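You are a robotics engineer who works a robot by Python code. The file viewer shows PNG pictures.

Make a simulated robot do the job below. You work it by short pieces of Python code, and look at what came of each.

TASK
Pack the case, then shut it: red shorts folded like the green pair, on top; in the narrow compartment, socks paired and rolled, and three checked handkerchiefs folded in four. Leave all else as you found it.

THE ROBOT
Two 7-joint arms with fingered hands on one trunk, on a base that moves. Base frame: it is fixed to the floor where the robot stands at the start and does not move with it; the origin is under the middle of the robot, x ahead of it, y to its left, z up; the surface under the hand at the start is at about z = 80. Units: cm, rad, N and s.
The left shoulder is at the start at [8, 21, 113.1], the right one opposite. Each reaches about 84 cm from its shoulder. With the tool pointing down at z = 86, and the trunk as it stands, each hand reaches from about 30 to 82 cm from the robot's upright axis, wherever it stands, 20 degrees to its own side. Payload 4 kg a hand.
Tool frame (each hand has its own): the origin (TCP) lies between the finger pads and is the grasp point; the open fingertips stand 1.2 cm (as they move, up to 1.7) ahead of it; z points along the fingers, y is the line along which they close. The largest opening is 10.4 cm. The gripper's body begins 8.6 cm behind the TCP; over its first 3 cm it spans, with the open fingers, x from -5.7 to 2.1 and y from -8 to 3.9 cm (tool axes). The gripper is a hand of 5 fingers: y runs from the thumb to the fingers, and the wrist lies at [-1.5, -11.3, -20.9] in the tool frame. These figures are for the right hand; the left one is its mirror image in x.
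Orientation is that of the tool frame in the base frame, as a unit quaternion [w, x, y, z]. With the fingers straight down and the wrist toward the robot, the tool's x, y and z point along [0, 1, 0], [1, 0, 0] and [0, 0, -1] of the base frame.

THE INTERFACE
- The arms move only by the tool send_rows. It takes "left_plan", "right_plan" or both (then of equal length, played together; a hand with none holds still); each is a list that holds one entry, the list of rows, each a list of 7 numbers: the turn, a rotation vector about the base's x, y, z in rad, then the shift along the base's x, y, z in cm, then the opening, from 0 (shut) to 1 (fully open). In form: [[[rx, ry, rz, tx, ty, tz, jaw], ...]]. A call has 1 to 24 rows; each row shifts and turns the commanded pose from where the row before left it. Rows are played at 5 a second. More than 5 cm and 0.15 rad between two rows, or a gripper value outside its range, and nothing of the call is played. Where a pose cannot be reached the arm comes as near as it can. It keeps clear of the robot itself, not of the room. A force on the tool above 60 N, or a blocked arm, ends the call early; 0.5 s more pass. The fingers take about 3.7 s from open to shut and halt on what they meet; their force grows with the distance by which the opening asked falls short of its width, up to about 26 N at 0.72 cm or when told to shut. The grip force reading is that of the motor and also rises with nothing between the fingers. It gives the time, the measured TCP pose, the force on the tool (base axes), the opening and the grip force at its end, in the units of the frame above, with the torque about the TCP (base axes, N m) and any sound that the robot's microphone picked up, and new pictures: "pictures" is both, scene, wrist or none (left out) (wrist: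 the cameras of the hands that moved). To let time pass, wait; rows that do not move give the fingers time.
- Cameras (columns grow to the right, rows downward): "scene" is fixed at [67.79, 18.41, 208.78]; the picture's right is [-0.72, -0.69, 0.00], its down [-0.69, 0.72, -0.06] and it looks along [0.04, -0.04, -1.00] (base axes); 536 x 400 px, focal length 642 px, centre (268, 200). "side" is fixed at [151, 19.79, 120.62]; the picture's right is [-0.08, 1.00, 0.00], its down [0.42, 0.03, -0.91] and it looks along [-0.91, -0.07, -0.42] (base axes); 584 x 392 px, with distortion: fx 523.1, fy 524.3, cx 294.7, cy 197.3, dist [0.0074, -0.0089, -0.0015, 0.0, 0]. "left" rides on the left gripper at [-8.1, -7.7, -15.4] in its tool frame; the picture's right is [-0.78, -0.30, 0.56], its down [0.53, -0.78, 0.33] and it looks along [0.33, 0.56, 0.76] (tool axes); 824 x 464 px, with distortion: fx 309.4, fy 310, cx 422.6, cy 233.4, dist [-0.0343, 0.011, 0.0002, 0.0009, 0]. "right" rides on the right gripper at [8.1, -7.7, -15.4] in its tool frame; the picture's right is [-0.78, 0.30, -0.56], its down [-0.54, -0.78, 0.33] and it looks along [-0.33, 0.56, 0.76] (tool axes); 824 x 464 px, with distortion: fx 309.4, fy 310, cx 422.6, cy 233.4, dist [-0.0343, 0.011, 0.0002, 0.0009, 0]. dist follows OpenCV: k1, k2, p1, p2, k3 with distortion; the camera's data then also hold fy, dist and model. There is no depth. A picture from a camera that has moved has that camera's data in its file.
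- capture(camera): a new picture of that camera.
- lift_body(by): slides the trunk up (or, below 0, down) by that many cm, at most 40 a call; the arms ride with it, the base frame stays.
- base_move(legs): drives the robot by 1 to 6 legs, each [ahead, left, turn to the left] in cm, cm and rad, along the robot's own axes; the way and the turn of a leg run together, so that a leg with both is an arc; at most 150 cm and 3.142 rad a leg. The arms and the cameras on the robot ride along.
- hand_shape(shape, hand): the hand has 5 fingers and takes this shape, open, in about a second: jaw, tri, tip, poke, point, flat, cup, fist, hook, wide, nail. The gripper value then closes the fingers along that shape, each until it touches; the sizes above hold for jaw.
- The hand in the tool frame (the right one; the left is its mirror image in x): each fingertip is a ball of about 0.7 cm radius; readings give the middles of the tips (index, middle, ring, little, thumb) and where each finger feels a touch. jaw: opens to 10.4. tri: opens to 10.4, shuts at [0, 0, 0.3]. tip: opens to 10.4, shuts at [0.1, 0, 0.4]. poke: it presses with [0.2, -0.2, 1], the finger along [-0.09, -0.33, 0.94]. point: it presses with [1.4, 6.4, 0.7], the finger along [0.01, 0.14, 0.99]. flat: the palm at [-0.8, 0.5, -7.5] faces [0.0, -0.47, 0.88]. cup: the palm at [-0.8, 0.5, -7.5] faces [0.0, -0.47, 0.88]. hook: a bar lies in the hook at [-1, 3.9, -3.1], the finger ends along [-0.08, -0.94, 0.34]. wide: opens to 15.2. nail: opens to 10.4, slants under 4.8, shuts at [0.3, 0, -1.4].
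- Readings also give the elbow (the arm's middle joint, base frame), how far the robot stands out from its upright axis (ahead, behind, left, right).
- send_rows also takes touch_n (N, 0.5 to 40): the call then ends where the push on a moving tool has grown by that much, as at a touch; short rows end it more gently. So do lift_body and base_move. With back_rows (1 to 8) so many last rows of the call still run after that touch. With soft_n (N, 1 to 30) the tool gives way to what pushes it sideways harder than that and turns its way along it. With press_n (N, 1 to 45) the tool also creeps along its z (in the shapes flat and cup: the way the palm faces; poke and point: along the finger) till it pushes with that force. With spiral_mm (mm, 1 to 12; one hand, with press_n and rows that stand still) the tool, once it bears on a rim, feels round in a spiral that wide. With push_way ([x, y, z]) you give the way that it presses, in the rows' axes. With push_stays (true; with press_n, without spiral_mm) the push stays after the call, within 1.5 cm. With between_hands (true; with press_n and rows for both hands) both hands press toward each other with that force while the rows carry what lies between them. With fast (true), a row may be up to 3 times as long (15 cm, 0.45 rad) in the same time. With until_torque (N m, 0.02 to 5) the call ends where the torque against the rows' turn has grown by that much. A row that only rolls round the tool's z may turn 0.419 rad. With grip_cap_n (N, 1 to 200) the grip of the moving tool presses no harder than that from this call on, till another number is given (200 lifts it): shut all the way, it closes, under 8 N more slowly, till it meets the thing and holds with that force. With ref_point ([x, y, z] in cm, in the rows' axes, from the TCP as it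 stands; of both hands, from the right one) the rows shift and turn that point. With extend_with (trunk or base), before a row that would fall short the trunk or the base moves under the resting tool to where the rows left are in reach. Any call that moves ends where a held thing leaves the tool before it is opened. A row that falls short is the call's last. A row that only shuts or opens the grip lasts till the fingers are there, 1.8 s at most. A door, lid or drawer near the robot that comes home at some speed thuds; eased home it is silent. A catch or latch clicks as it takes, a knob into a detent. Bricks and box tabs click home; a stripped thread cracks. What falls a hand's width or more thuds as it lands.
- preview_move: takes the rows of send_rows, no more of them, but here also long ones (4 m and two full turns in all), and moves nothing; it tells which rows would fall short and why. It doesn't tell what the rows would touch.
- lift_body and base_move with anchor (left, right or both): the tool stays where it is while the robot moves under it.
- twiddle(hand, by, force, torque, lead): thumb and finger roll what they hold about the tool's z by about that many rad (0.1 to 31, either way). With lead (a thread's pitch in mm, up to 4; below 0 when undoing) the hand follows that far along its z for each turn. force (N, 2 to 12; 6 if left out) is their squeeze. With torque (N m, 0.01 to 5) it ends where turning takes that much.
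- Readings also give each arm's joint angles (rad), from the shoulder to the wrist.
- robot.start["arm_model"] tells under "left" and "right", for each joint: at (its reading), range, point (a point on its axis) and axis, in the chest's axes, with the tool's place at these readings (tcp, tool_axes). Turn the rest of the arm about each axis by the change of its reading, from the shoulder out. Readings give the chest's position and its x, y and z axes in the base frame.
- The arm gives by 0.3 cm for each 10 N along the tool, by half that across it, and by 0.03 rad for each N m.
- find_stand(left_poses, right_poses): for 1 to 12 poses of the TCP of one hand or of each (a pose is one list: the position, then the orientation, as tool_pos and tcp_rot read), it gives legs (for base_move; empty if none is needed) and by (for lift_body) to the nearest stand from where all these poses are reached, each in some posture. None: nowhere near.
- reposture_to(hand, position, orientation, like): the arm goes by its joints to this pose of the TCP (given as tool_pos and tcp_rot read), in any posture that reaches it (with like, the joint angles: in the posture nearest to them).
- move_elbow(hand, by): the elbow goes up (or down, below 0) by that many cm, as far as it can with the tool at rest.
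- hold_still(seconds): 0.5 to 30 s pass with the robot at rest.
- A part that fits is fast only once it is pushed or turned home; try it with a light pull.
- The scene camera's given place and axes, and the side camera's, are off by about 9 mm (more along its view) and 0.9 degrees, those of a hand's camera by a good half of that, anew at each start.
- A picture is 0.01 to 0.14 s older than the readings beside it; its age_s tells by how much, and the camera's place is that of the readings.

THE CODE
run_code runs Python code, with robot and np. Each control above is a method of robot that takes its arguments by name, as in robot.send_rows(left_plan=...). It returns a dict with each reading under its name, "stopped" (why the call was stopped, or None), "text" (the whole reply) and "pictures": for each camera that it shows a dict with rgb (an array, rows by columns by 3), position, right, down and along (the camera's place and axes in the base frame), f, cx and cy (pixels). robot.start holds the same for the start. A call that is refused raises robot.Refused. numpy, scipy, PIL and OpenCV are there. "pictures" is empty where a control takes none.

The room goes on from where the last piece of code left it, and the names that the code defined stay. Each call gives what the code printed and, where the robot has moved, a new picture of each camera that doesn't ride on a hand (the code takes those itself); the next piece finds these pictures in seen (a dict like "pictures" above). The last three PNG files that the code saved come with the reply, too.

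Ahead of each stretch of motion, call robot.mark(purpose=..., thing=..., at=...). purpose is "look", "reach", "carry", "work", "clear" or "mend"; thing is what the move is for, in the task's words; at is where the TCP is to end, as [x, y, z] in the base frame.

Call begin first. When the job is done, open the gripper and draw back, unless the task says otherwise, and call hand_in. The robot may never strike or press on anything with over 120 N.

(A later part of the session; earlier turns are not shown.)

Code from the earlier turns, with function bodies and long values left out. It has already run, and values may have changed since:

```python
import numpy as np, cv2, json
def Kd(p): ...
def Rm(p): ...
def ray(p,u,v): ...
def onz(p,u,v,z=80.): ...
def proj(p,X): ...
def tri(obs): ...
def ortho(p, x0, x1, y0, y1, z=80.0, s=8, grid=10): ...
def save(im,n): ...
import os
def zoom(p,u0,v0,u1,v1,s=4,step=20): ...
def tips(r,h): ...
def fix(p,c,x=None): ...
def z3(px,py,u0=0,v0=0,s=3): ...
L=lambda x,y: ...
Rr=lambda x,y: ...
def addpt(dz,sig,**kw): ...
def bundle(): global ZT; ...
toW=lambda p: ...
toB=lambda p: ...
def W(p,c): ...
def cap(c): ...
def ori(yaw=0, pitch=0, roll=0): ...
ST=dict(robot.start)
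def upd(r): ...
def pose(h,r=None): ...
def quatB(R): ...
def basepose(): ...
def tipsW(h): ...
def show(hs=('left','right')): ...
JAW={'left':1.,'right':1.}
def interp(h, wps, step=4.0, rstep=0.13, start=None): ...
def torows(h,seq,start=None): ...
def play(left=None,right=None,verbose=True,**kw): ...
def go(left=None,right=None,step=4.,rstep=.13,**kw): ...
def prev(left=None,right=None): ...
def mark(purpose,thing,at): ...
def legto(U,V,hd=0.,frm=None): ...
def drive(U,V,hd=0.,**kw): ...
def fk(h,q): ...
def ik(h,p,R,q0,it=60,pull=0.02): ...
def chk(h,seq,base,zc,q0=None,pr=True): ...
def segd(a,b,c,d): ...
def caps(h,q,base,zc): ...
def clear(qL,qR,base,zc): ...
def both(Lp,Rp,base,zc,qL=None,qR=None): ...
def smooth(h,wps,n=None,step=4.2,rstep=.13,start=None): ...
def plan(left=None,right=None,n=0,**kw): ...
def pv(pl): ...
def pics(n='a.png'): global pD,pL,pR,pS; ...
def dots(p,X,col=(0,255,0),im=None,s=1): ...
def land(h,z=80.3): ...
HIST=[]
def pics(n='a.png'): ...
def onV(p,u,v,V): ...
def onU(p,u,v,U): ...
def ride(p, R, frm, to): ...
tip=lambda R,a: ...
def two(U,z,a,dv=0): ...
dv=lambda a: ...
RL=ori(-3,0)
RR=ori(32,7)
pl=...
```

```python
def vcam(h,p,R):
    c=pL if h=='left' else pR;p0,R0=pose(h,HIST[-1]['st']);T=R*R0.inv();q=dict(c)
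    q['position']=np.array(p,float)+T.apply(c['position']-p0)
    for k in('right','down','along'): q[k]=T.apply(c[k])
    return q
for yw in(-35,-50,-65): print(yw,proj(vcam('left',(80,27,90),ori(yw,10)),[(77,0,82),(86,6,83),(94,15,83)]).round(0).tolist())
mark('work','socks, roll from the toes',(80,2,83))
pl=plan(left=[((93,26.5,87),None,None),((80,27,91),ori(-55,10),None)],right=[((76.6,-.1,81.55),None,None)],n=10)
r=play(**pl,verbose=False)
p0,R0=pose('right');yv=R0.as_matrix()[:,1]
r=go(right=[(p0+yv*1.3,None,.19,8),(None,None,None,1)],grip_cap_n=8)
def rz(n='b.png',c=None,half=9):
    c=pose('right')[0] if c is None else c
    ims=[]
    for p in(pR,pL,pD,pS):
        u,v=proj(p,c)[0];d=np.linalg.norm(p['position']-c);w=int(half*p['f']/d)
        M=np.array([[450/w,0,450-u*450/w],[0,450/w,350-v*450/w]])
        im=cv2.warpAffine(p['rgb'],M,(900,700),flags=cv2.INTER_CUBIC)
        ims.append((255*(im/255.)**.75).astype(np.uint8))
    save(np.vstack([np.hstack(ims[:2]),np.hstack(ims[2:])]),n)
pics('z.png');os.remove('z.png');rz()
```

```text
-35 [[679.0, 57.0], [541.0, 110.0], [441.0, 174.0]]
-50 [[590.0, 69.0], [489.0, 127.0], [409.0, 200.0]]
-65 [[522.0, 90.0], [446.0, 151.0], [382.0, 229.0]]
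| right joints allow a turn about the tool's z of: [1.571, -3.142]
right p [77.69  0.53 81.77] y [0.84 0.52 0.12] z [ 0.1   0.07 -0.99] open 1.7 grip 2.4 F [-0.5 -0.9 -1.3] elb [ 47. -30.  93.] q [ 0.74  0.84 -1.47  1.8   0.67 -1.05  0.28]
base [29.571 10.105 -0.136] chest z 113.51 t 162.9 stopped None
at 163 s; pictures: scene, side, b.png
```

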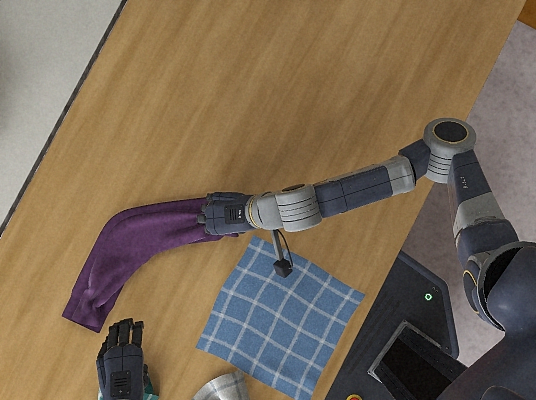

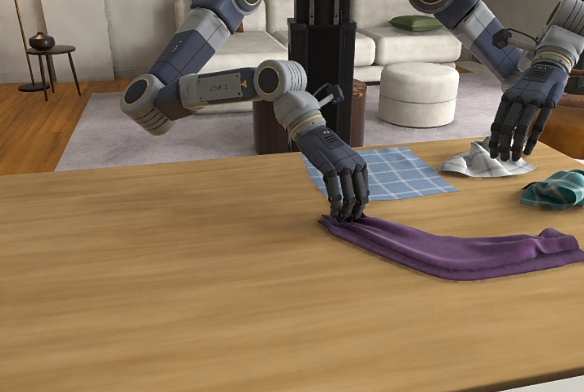

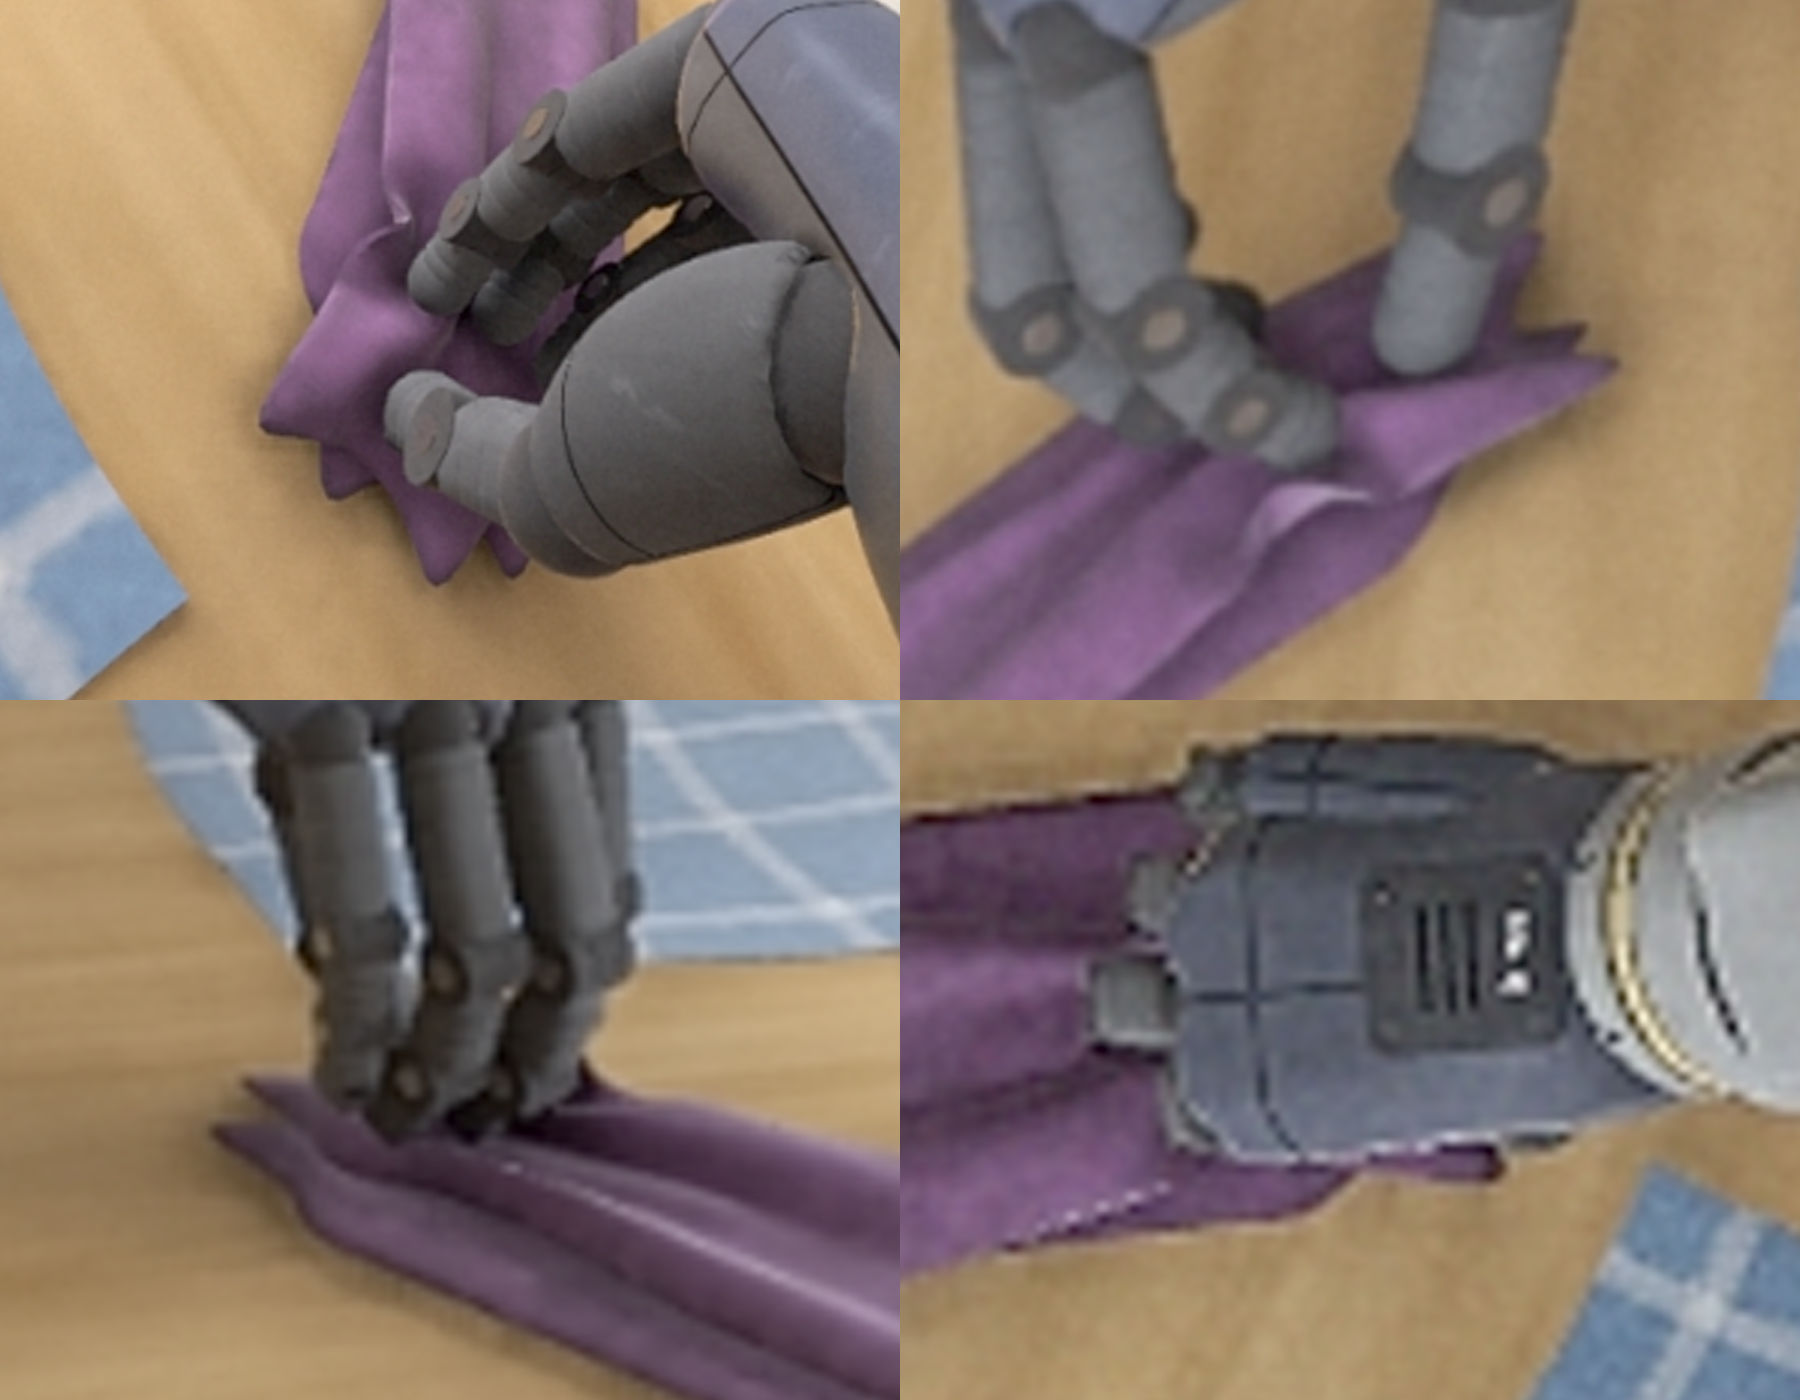

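```python
mark('mend','socks, start the roll at the toes',(78.5,1,81.4))
d=dv(32);c0=np.array([75.4,-1.2,0])+.45*dv(122)
S=lambda s,z,l=0:c0+s*d+l*dv(122)+[0,0,z]
RR=ori(32,4)
r=go(right=[(S(2.6,83),RR,.25,2),(S(2.0,83),RR,.55,5),(S(2.0,81.7),RR,.55,3)],verbose=False)
r=go(right=[(None,None,None,3)],press_n=5)
z=pose('right')[0][2]
r=go(right=[(S(3.2,z),None,.32,6),(None,None,None,1)],press_n=5)
print(tipsW('right').round(2))
def look(n='b.png',c=None,half=9):
    pics('z.png');os.remove('z.png');rz(n,c,half)
look()
```

```text
| left_mean force: [0.27, 0.96, 0.97] | right_mean force: [0.69, -0.73, 3.62] | right_touch: [-, -, -, -, [0.27, -4.12, 1.21]] | right joints allow a turn about the tool's z of: [1.396, -3.142]
right p [76.93  0.33 81.42] y [0.85 0.53 0.06] z [ 0.05  0.03 -1.  ] open 5.76 grip 0.2 F [ 1.5 -1.2  9.8] elb [ 48. -30.  93.] q [ 0.72  0.87 -1.47  1.79  0.7  -1.1   0.29]
base [29.571 10.105 -0.136] chest z 113.56 t 166.9 stopped None
| right_touch: [-, -, -, -, [0.42, -1.83, 1.19]] | right joints allow a turn about the tool's z of: [2.618, -3.142]
right p [77.91  0.91 81.27] y [0.85 0.53 0.07] z [ 0.06  0.04 -1.  ] open 2.66 grip 1.1 F [1.  1.  4.7] elb [ 49. -30.  93.] q [ 0.68  0.87 -1.46  1.75  0.69 -1.08  0.29]
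base [29.58  10.102 -0.136] chest z 113.54 t 168.8 stopped None
[[79.18  2.47 81.06]
 [80.33  1.09 81.08]
 [80.72 -0.6  81.29]
 [81.59 -1.75 82.62]
 [76.54  0.01 80.94]]
at 169 s; pictures: scene, side, b.png
```

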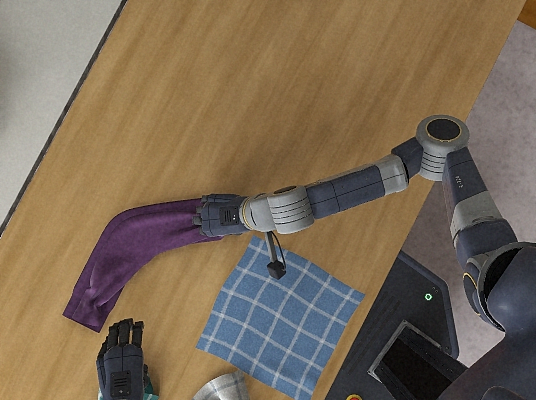

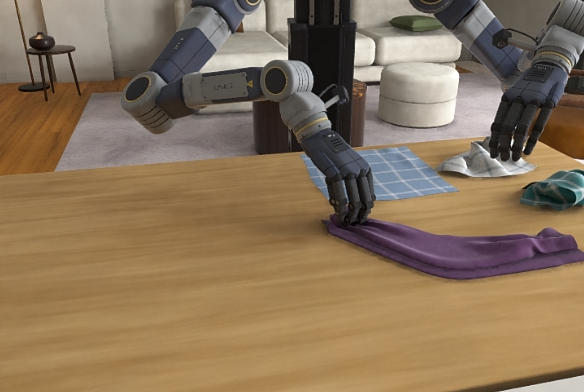

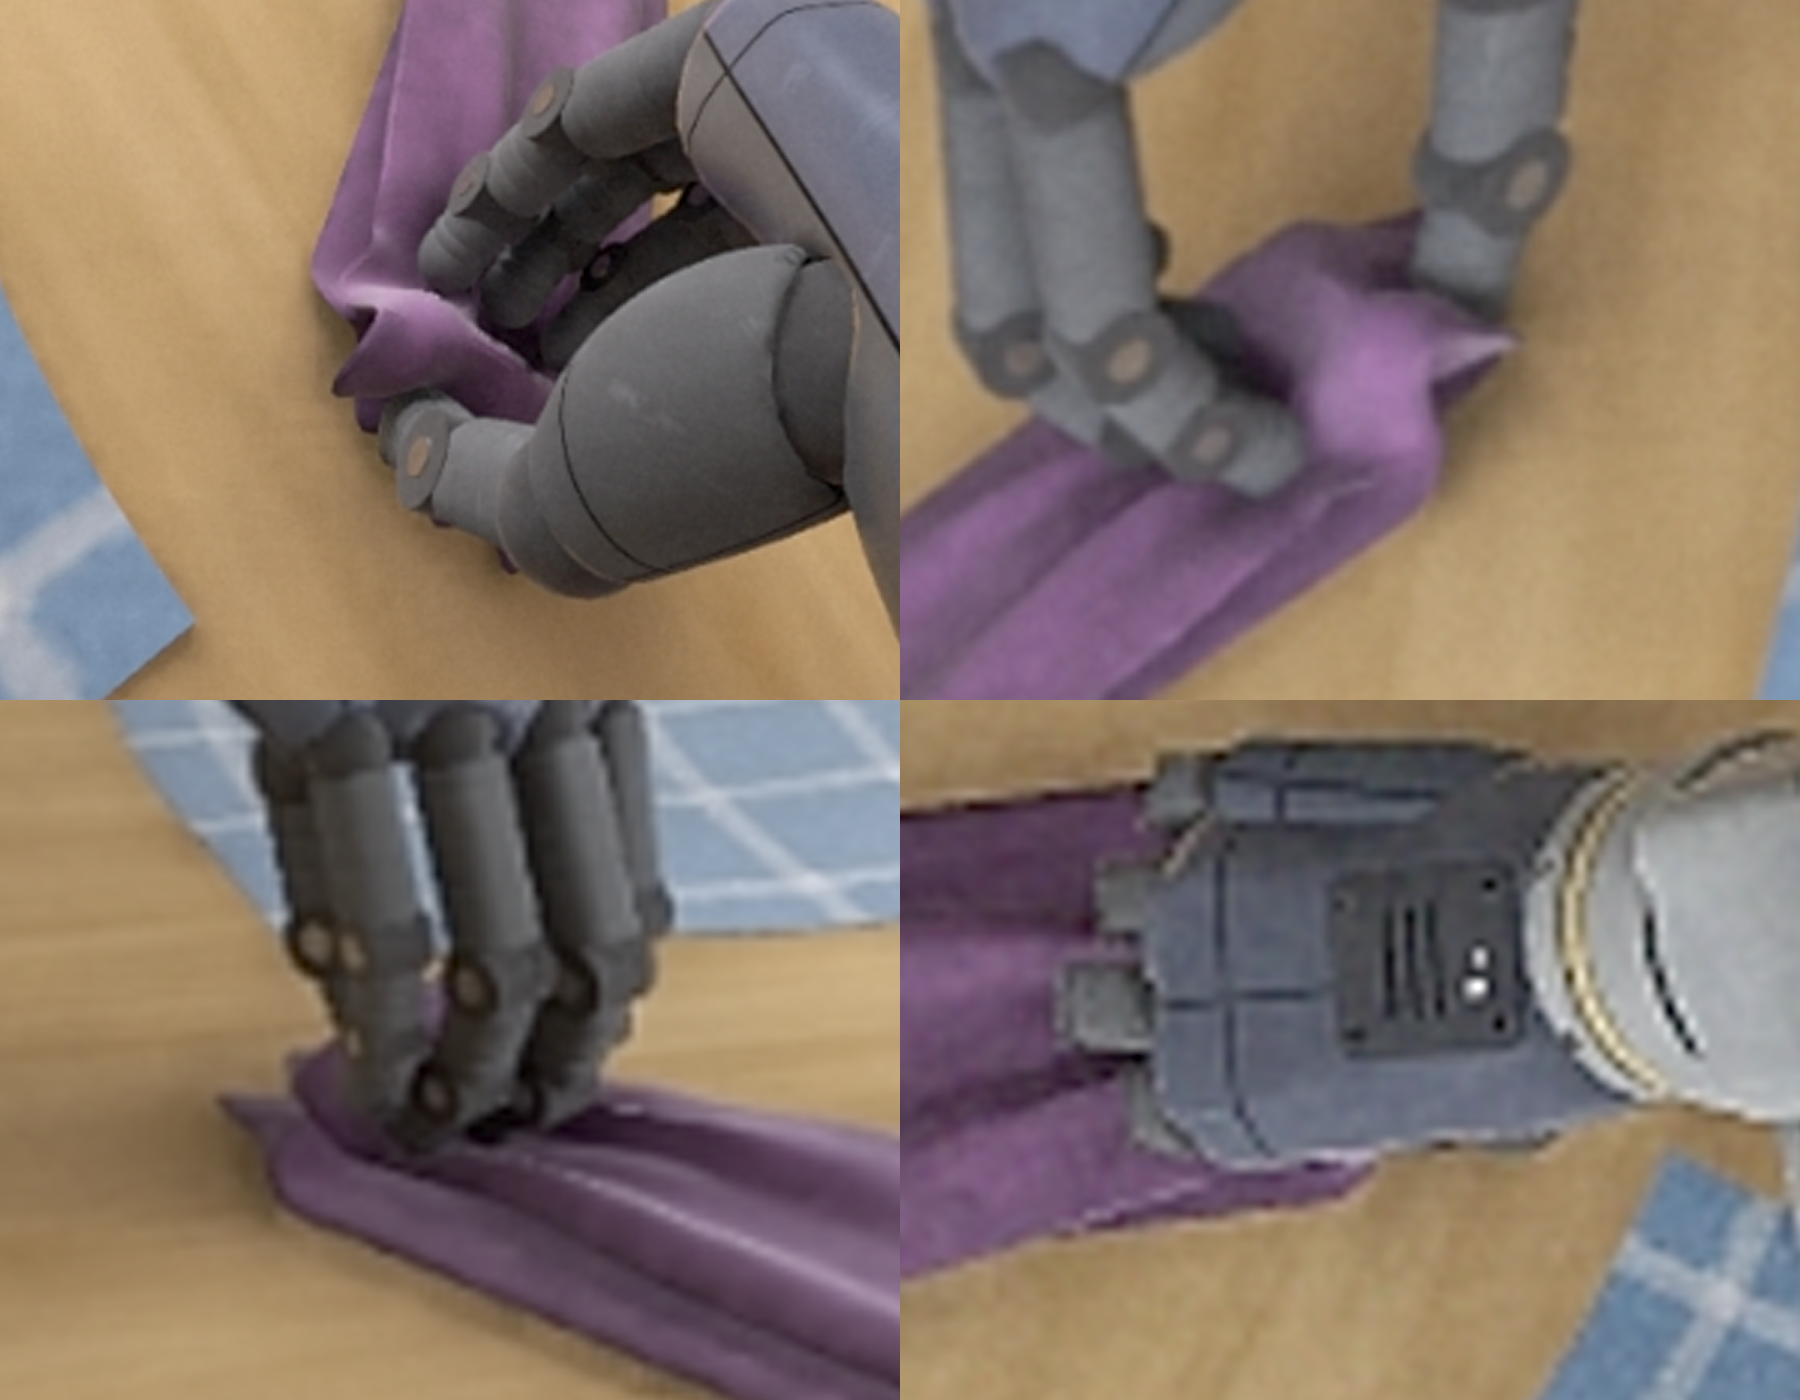

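```python
mark('work','socks, roll from the toes',(83,4,84))
r=go(right=[(S(3.9,81.3),None,0.,5),(None,None,None,2)],grip_cap_n=8)
print(ST['right_fingertips'])
r=go(right=[(S(5.2,84.2),ori(32,-18),None,5)])
look()
```

```text
| left_mean force: [0.35, 0.17, 0.79] | right_mean force: [2.69, 1.1, 2.32] | right joints allow a turn about the tool's z of: [1.571, -3.142]
right p [78.44  1.21 81.24] y [0.85 0.53 0.07] z [ 0.06  0.04 -1.  ] open 1.87 grip 7.9 F [3.1 0.4 2.2] elb [ 50. -29.  94.] q [ 0.65  0.88 -1.44  1.73  0.7  -1.08  0.3 ]
base [29.58  10.102 -0.136] chest z 113.54 t 170.6 stopped None
[[0.67, 1.32, 0.31], [-1.11, 1.52, 0.26], [-2.73, 1.21, 0.14], [-4.32, 1.48, -1.17], [0.09, -0.68, 0.08]]
| right joints allow a turn about the tool's z of: [2.094, -1.571]
right p [79.59  1.91 84.03] y [ 0.8   0.5  -0.32] z [-0.27 -0.17 -0.95] open 1.25 grip 8.3 F [ 1.3 -0.3 -1.8] elb [ 59. -25. 100.] q [ 0.3   1.16 -1.28  1.4   1.01 -1.45  0.29]
base [29.571 10.105 -0.136] chest z 113.54 t 172.4 stopped None
at 172 s; pictures: scene, side, b.png
```

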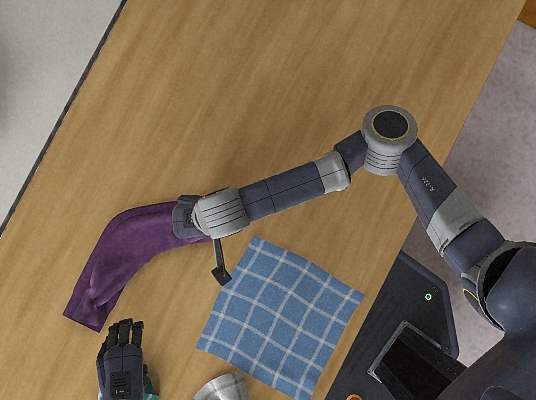

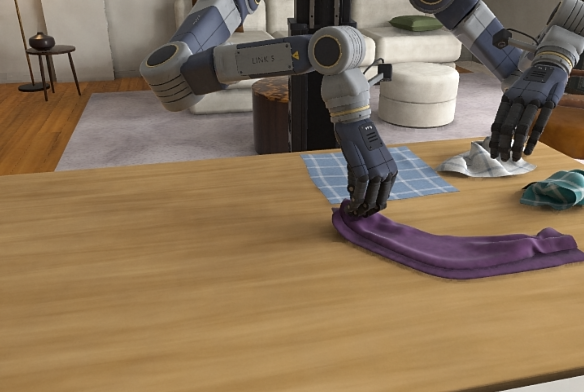

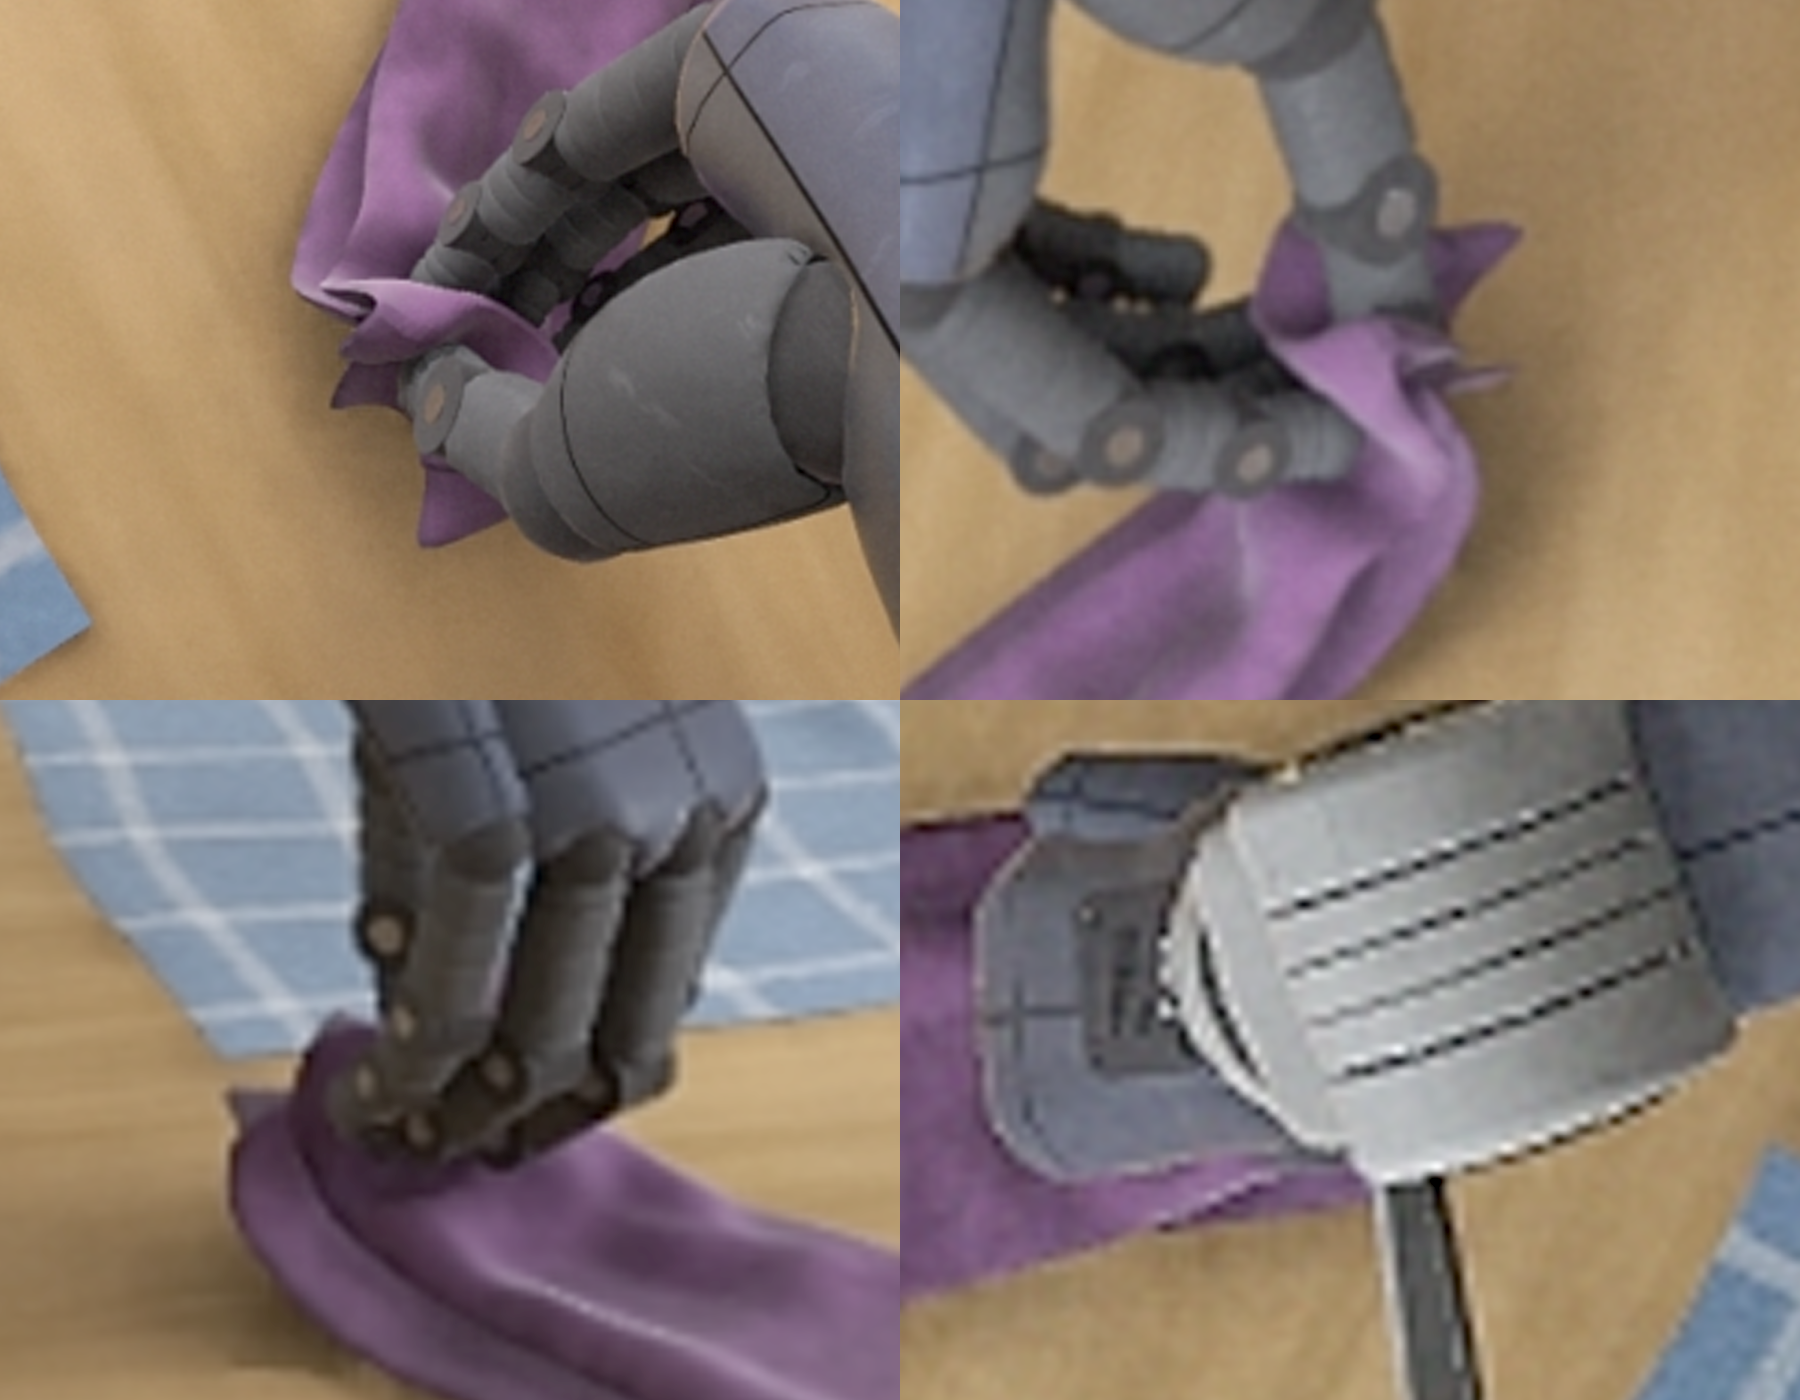

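```python
def tf(ts,tz,fs,fz,yaw=32,l=0,Sf=None):
    Sf=Sf or S
    D=np.hypot(fs-ts,fz-tz);a=np.arctan2(fz-tz+.12,fs-ts)
    R=ori(yaw,np.degrees(a));p=Sf((ts+fs)/2,(tz+fz)/2,l)-.33*R.as_matrix()[:,2]
    return (p,R,max(0,(D-1.45)/10.4))
pl=plan(right=[(S(7,84.6),ori(32,-36),None),(S(8.8,83.6),ori(32,-50),None)],n=8)
pv(pl)
r=play(**pl)
look('a.png')
```

```text
8 rows: every row is in reach
right fingertips at the last pose, as now bent (base frame): [[78.0, 28.2, 82.4], [79.2, 27.2, 82.4], [80.3, 26.0, 82.8], [82.2, 25.9, 83.5], [77.6, 27.2, 83.9]]
| right joints allow a turn about the tool's z of: [0.873, 0.0]
right p [82.61  3.83 83.55] y [ 0.55  0.34 -0.77] z [-0.65 -0.4  -0.64] open 0.74 grip 7.8 F [ 2.8  0.3 -1. ] elb [ 64.  -7. 107.] q [-0.36  1.41 -1.25  0.21  1.19 -1.7  -0.14]
base [29.571 10.105 -0.136] chest z 113.54 t 174.6 stopped None
at 175 s; pictures: scene, side, a.png
```

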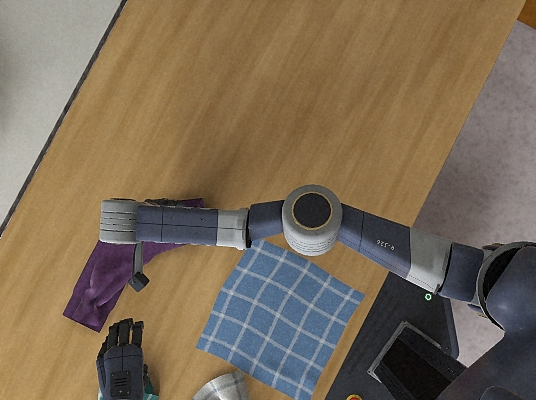

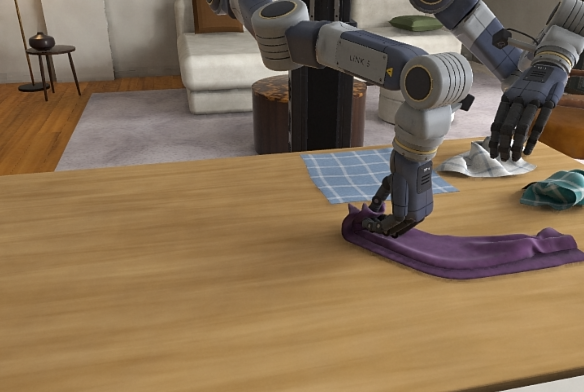

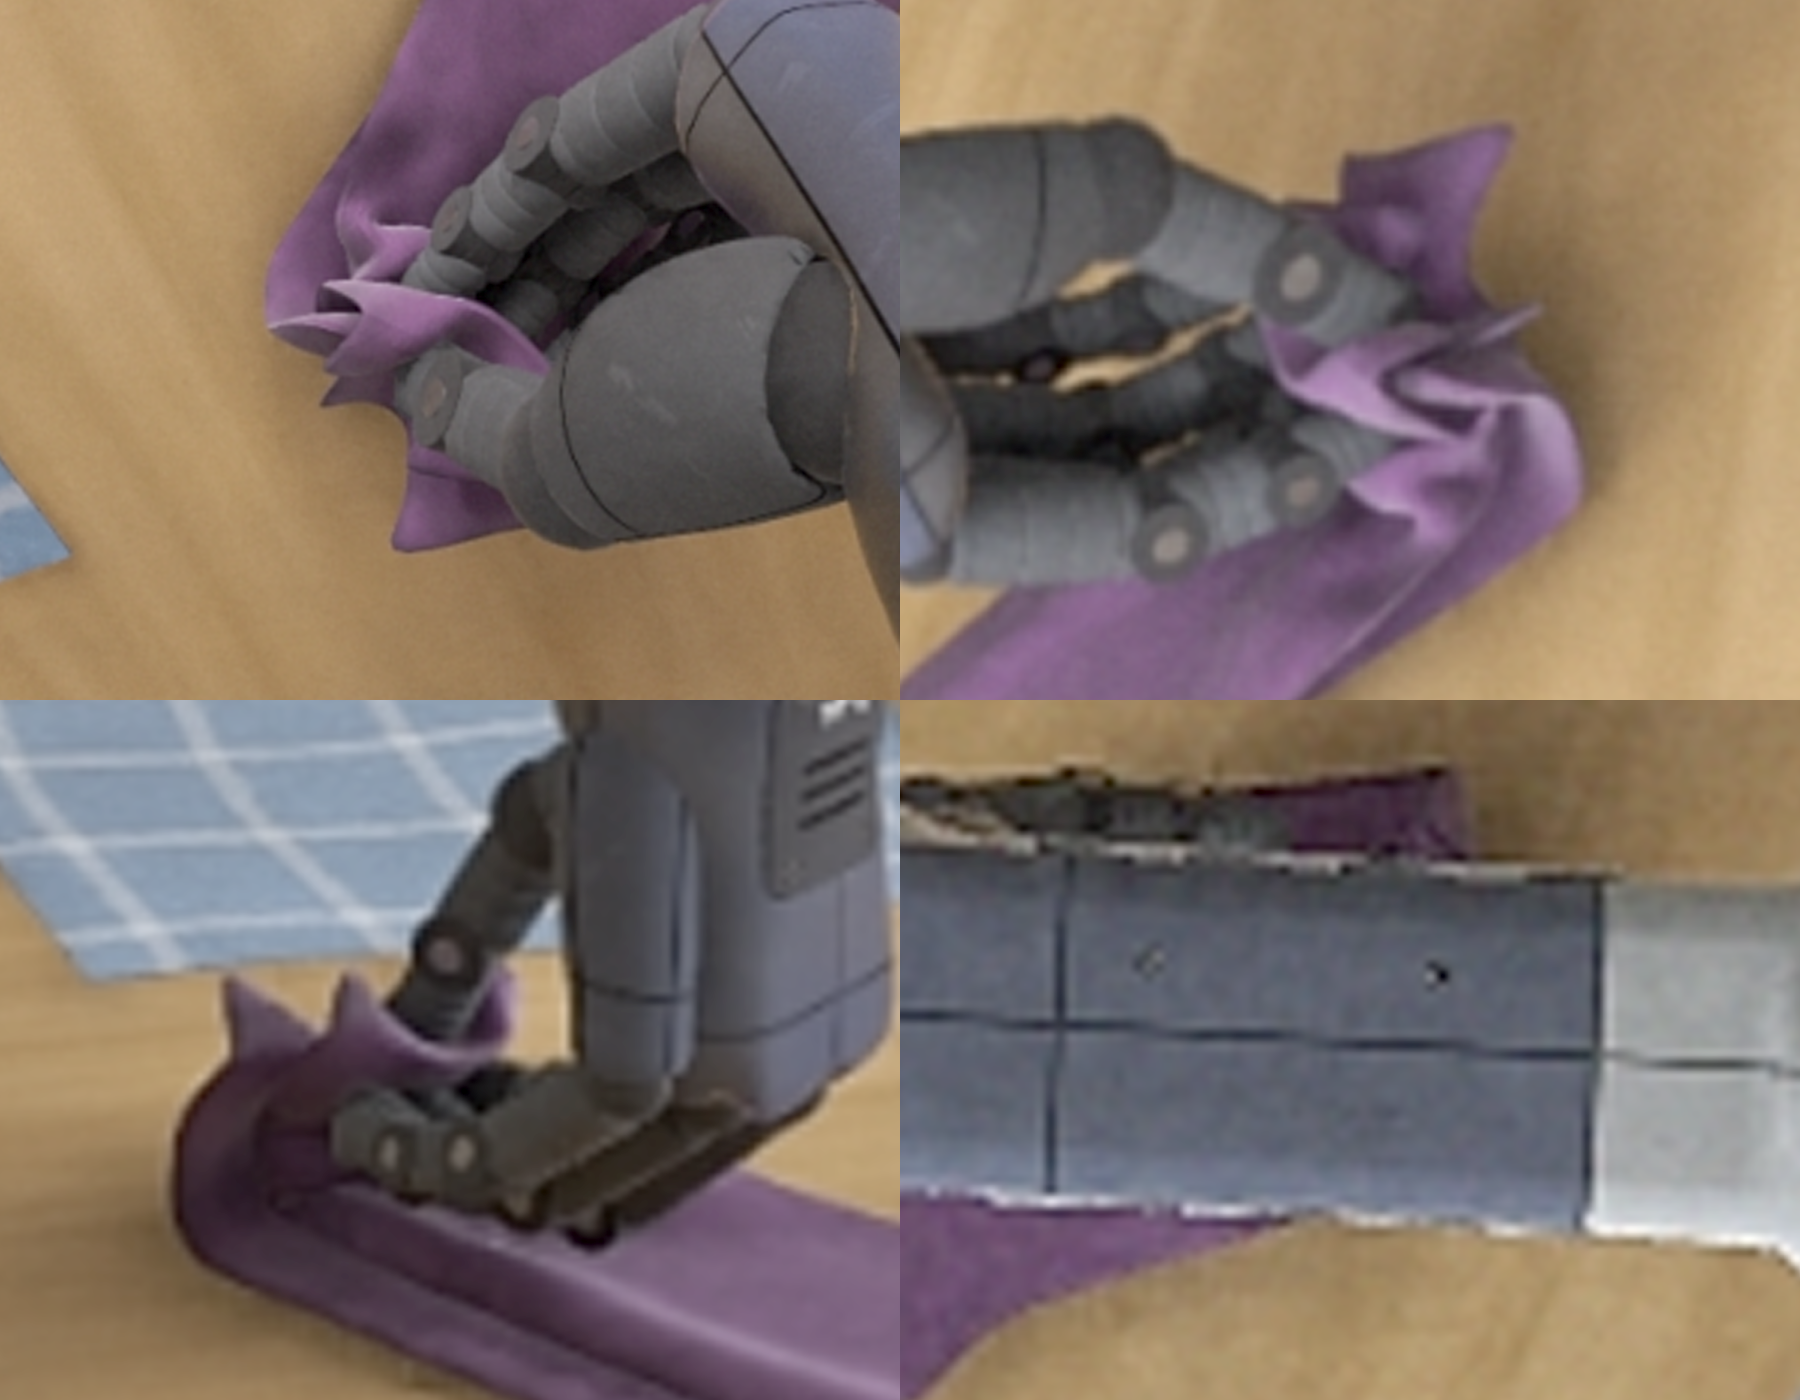

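```python
T=tipsW('right');print([(round(float((t-c0)@d),1),round(t[2],1)) for t in T])
r=go(right=[tf(7.6,83.9,10.2,82.4)+(3,),tf(7.6,83.4,12,82.7)+(3,),tf(8.0,82.9,13.2,83.0)+(3,)])
T=tipsW('right');print([(round(float((t-c0)@d),1),round(t[2],1)) for t in T])
look('a.png')
```

```text
[(9.2, np.float64(82.6)), (9.2, np.float64(82.6)), (9.1, np.float64(83.1)), (10.2, np.float64(83.8)), (8.2, np.float64(83.9))]
| right joints allow a turn about the tool's z of: [2.618, -1.92]
right p [84.12  4.77 83.31] y [0.85 0.53 0.04] z [ 0.04  0.02 -1.  ] open 3.84 grip 0.1 F [-0.2 -0.1 -2.4] elb [ 56. -26.  98.] q [ 0.39  1.05 -1.34  1.48  0.81 -1.07  0.33]
base [29.571 10.105 -0.136] chest z 113.49 t 176.8 stopped None
[(13.1, np.float64(83.0)), (13.2, np.float64(83.1)), (13.2, np.float64(83.3)), (13.3, np.float64(84.7)), (7.9, np.float64(83.0))]
at 177 s; pictures: scene, side, a.png
```

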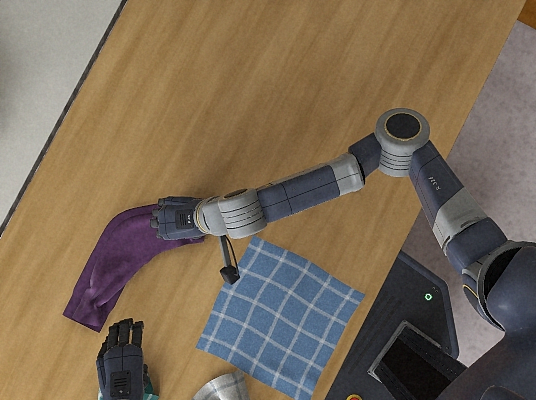

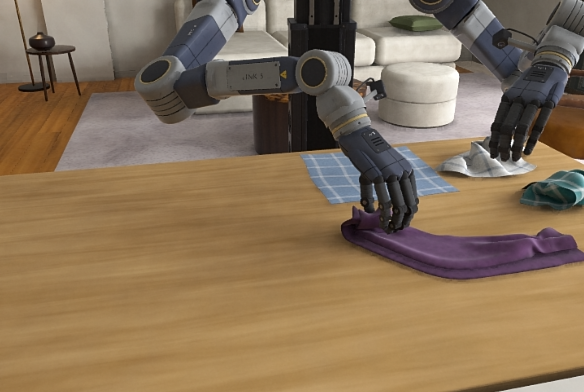

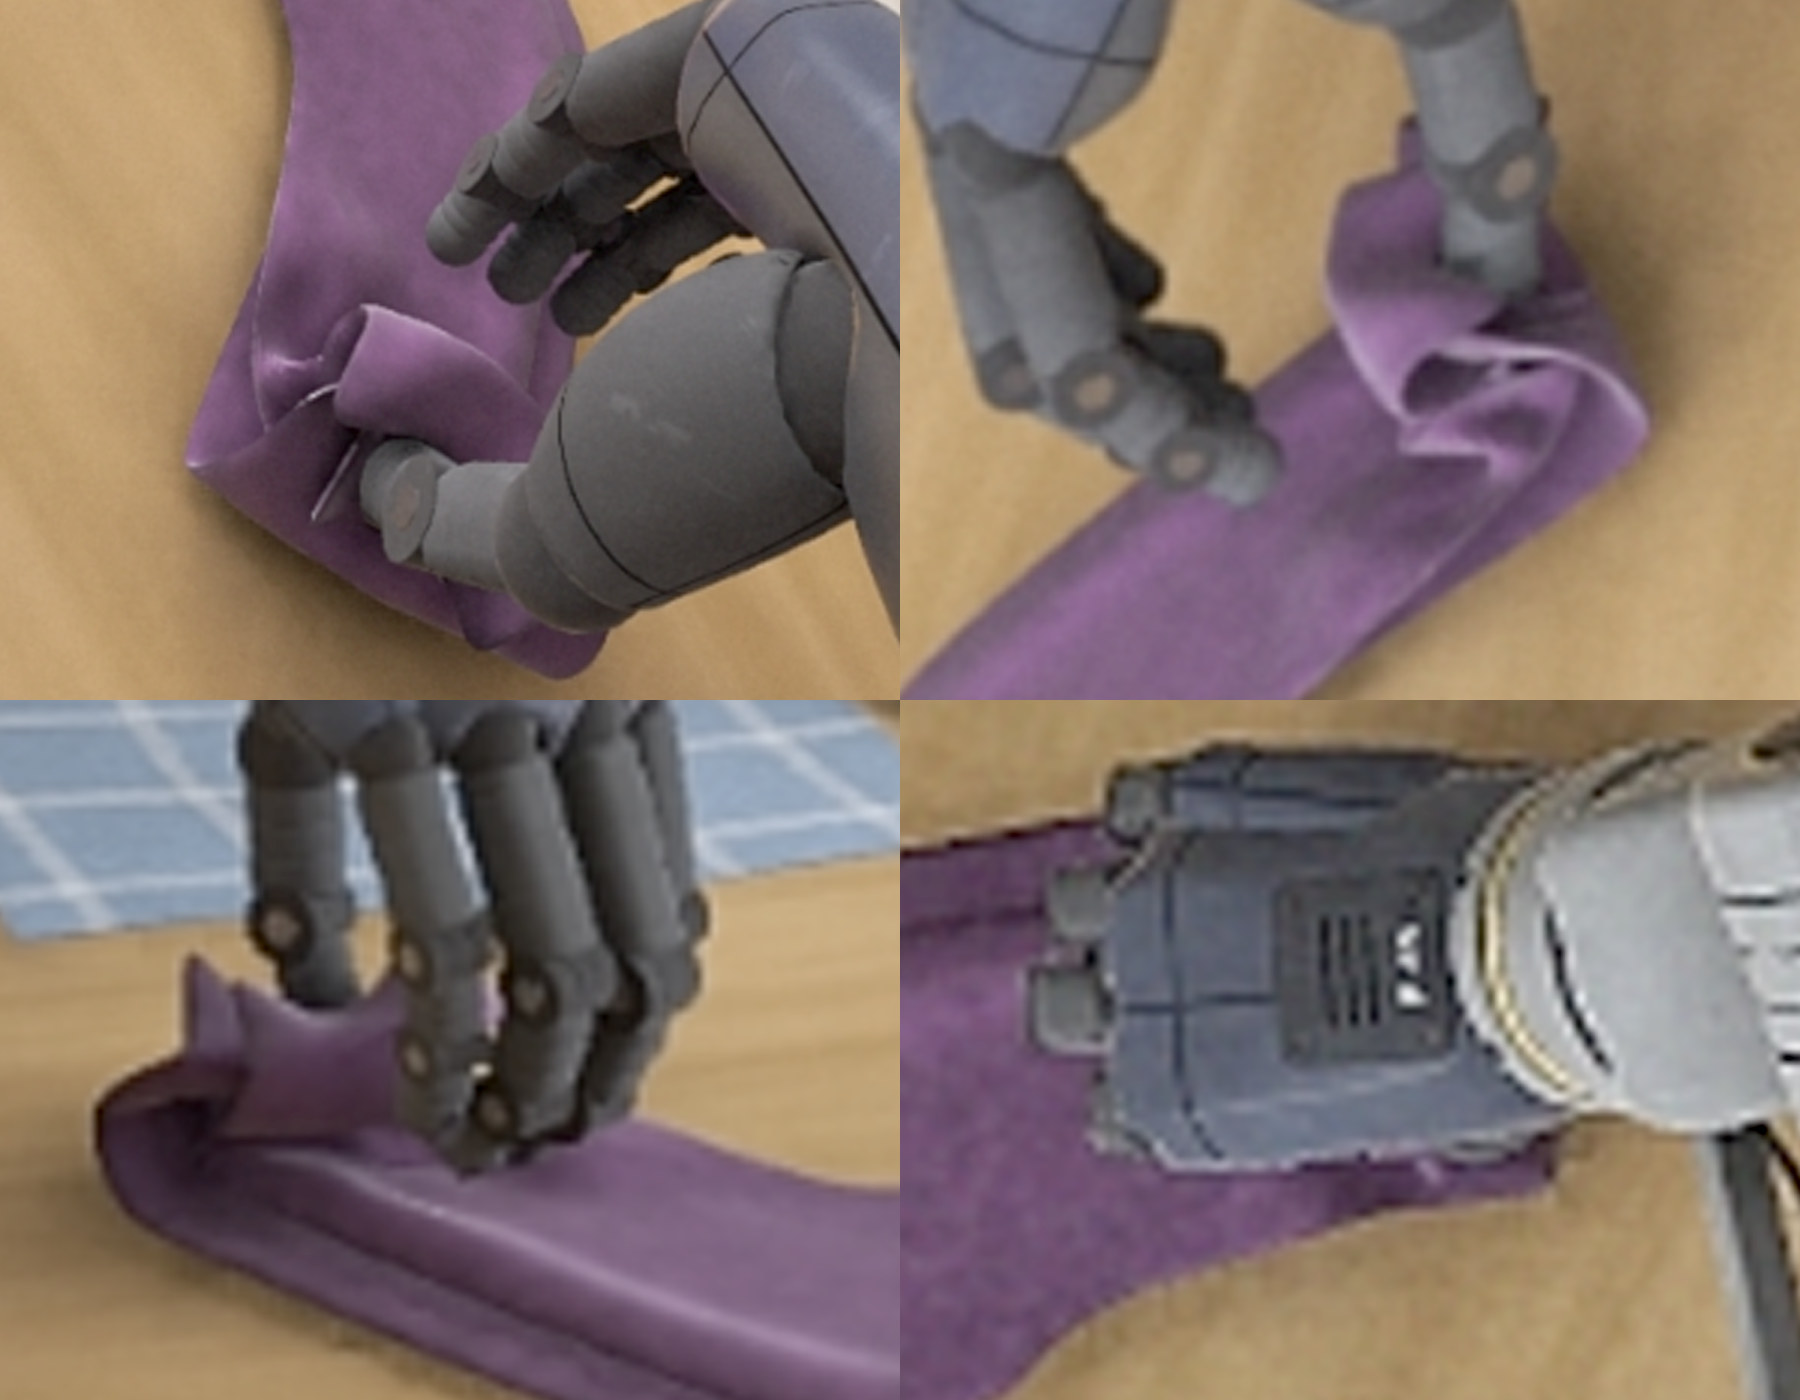

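```python
r=go(right=[tf(8.3,82.4,13.6,82.8)+(2,),(S(9.5,87),ori(32,4),.4,3),(S(-6,91),ori(32,0),.8,5)],verbose=False)
r=upd(robot.hand_shape(shape='flat',hand='right'));JAW['right']=1.
print(r['text'])
look('a.png',c=S(8,82))
```

```text
t: 180.4
left_tool_pos: [68.87, 48.87, 91.06]
left_tcp_rot: [0.08, 0.896, 0.435, 0.04]
left_wrist_force: [0.7, 0.5, 0.3]
left_moment: [-0.21, 0.07, -0.12]
left_opening: 6.55
left_grip_force: 0.0
left_shape: jaw
left_fingertips: [[-0.65, 3.89, 0.33], [1.15, 3.93, 0.43], [2.83, 3.96, -0.03], [4.1, 3.71, -1.22], [0.1, -4.02, 0.28]]
left_joint angles: [1.236, 0.897, -1.114, 1.82, 1.349, -1.361, -0.504]
left_elbow: [32.5, 63.2, 93.6]
right_tool_pos: [68.29, 16.38, 91.0]
right_tcp_rot: [0.0, 0.354, 0.935, 0.003]
right_wrist_force: [0.9, 0.5, -0.1]
right_moment: [0.07, 0.15, -0.01]
right_opening: 0.0
right_grip_force: 0.0
right_shape: flat
right_fingertips: [[1.22, 9.51, -2.29], [-1.11, 10.13, -1.4], [-3.2, 9.2, -1.84], [-5.26, 6.94, -3.01], [4.57, 5.43, -4.63]]
right_joint angles: [0.857, 1.061, -1.33, 2.107, 0.969, -1.407, 0.379]
right_elbow: [55.2, -19.4, 98.0]
trunk travel left (down, up): [-50.5, 33.5]
robot x, y, heading: [25.41, 18.19, 0.156]
stands out: [54.0, 27.0, 50.0, 49.0]
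chest position: [25.77, 18.42, 113.49]
chest axes: [[0.988, 0.1542, -0.0022], [-0.1543, 0.988, -0.0004], [0.0021, 0.0007, 1.0]]
at 180 s; pictures: scene, side, a.png
```

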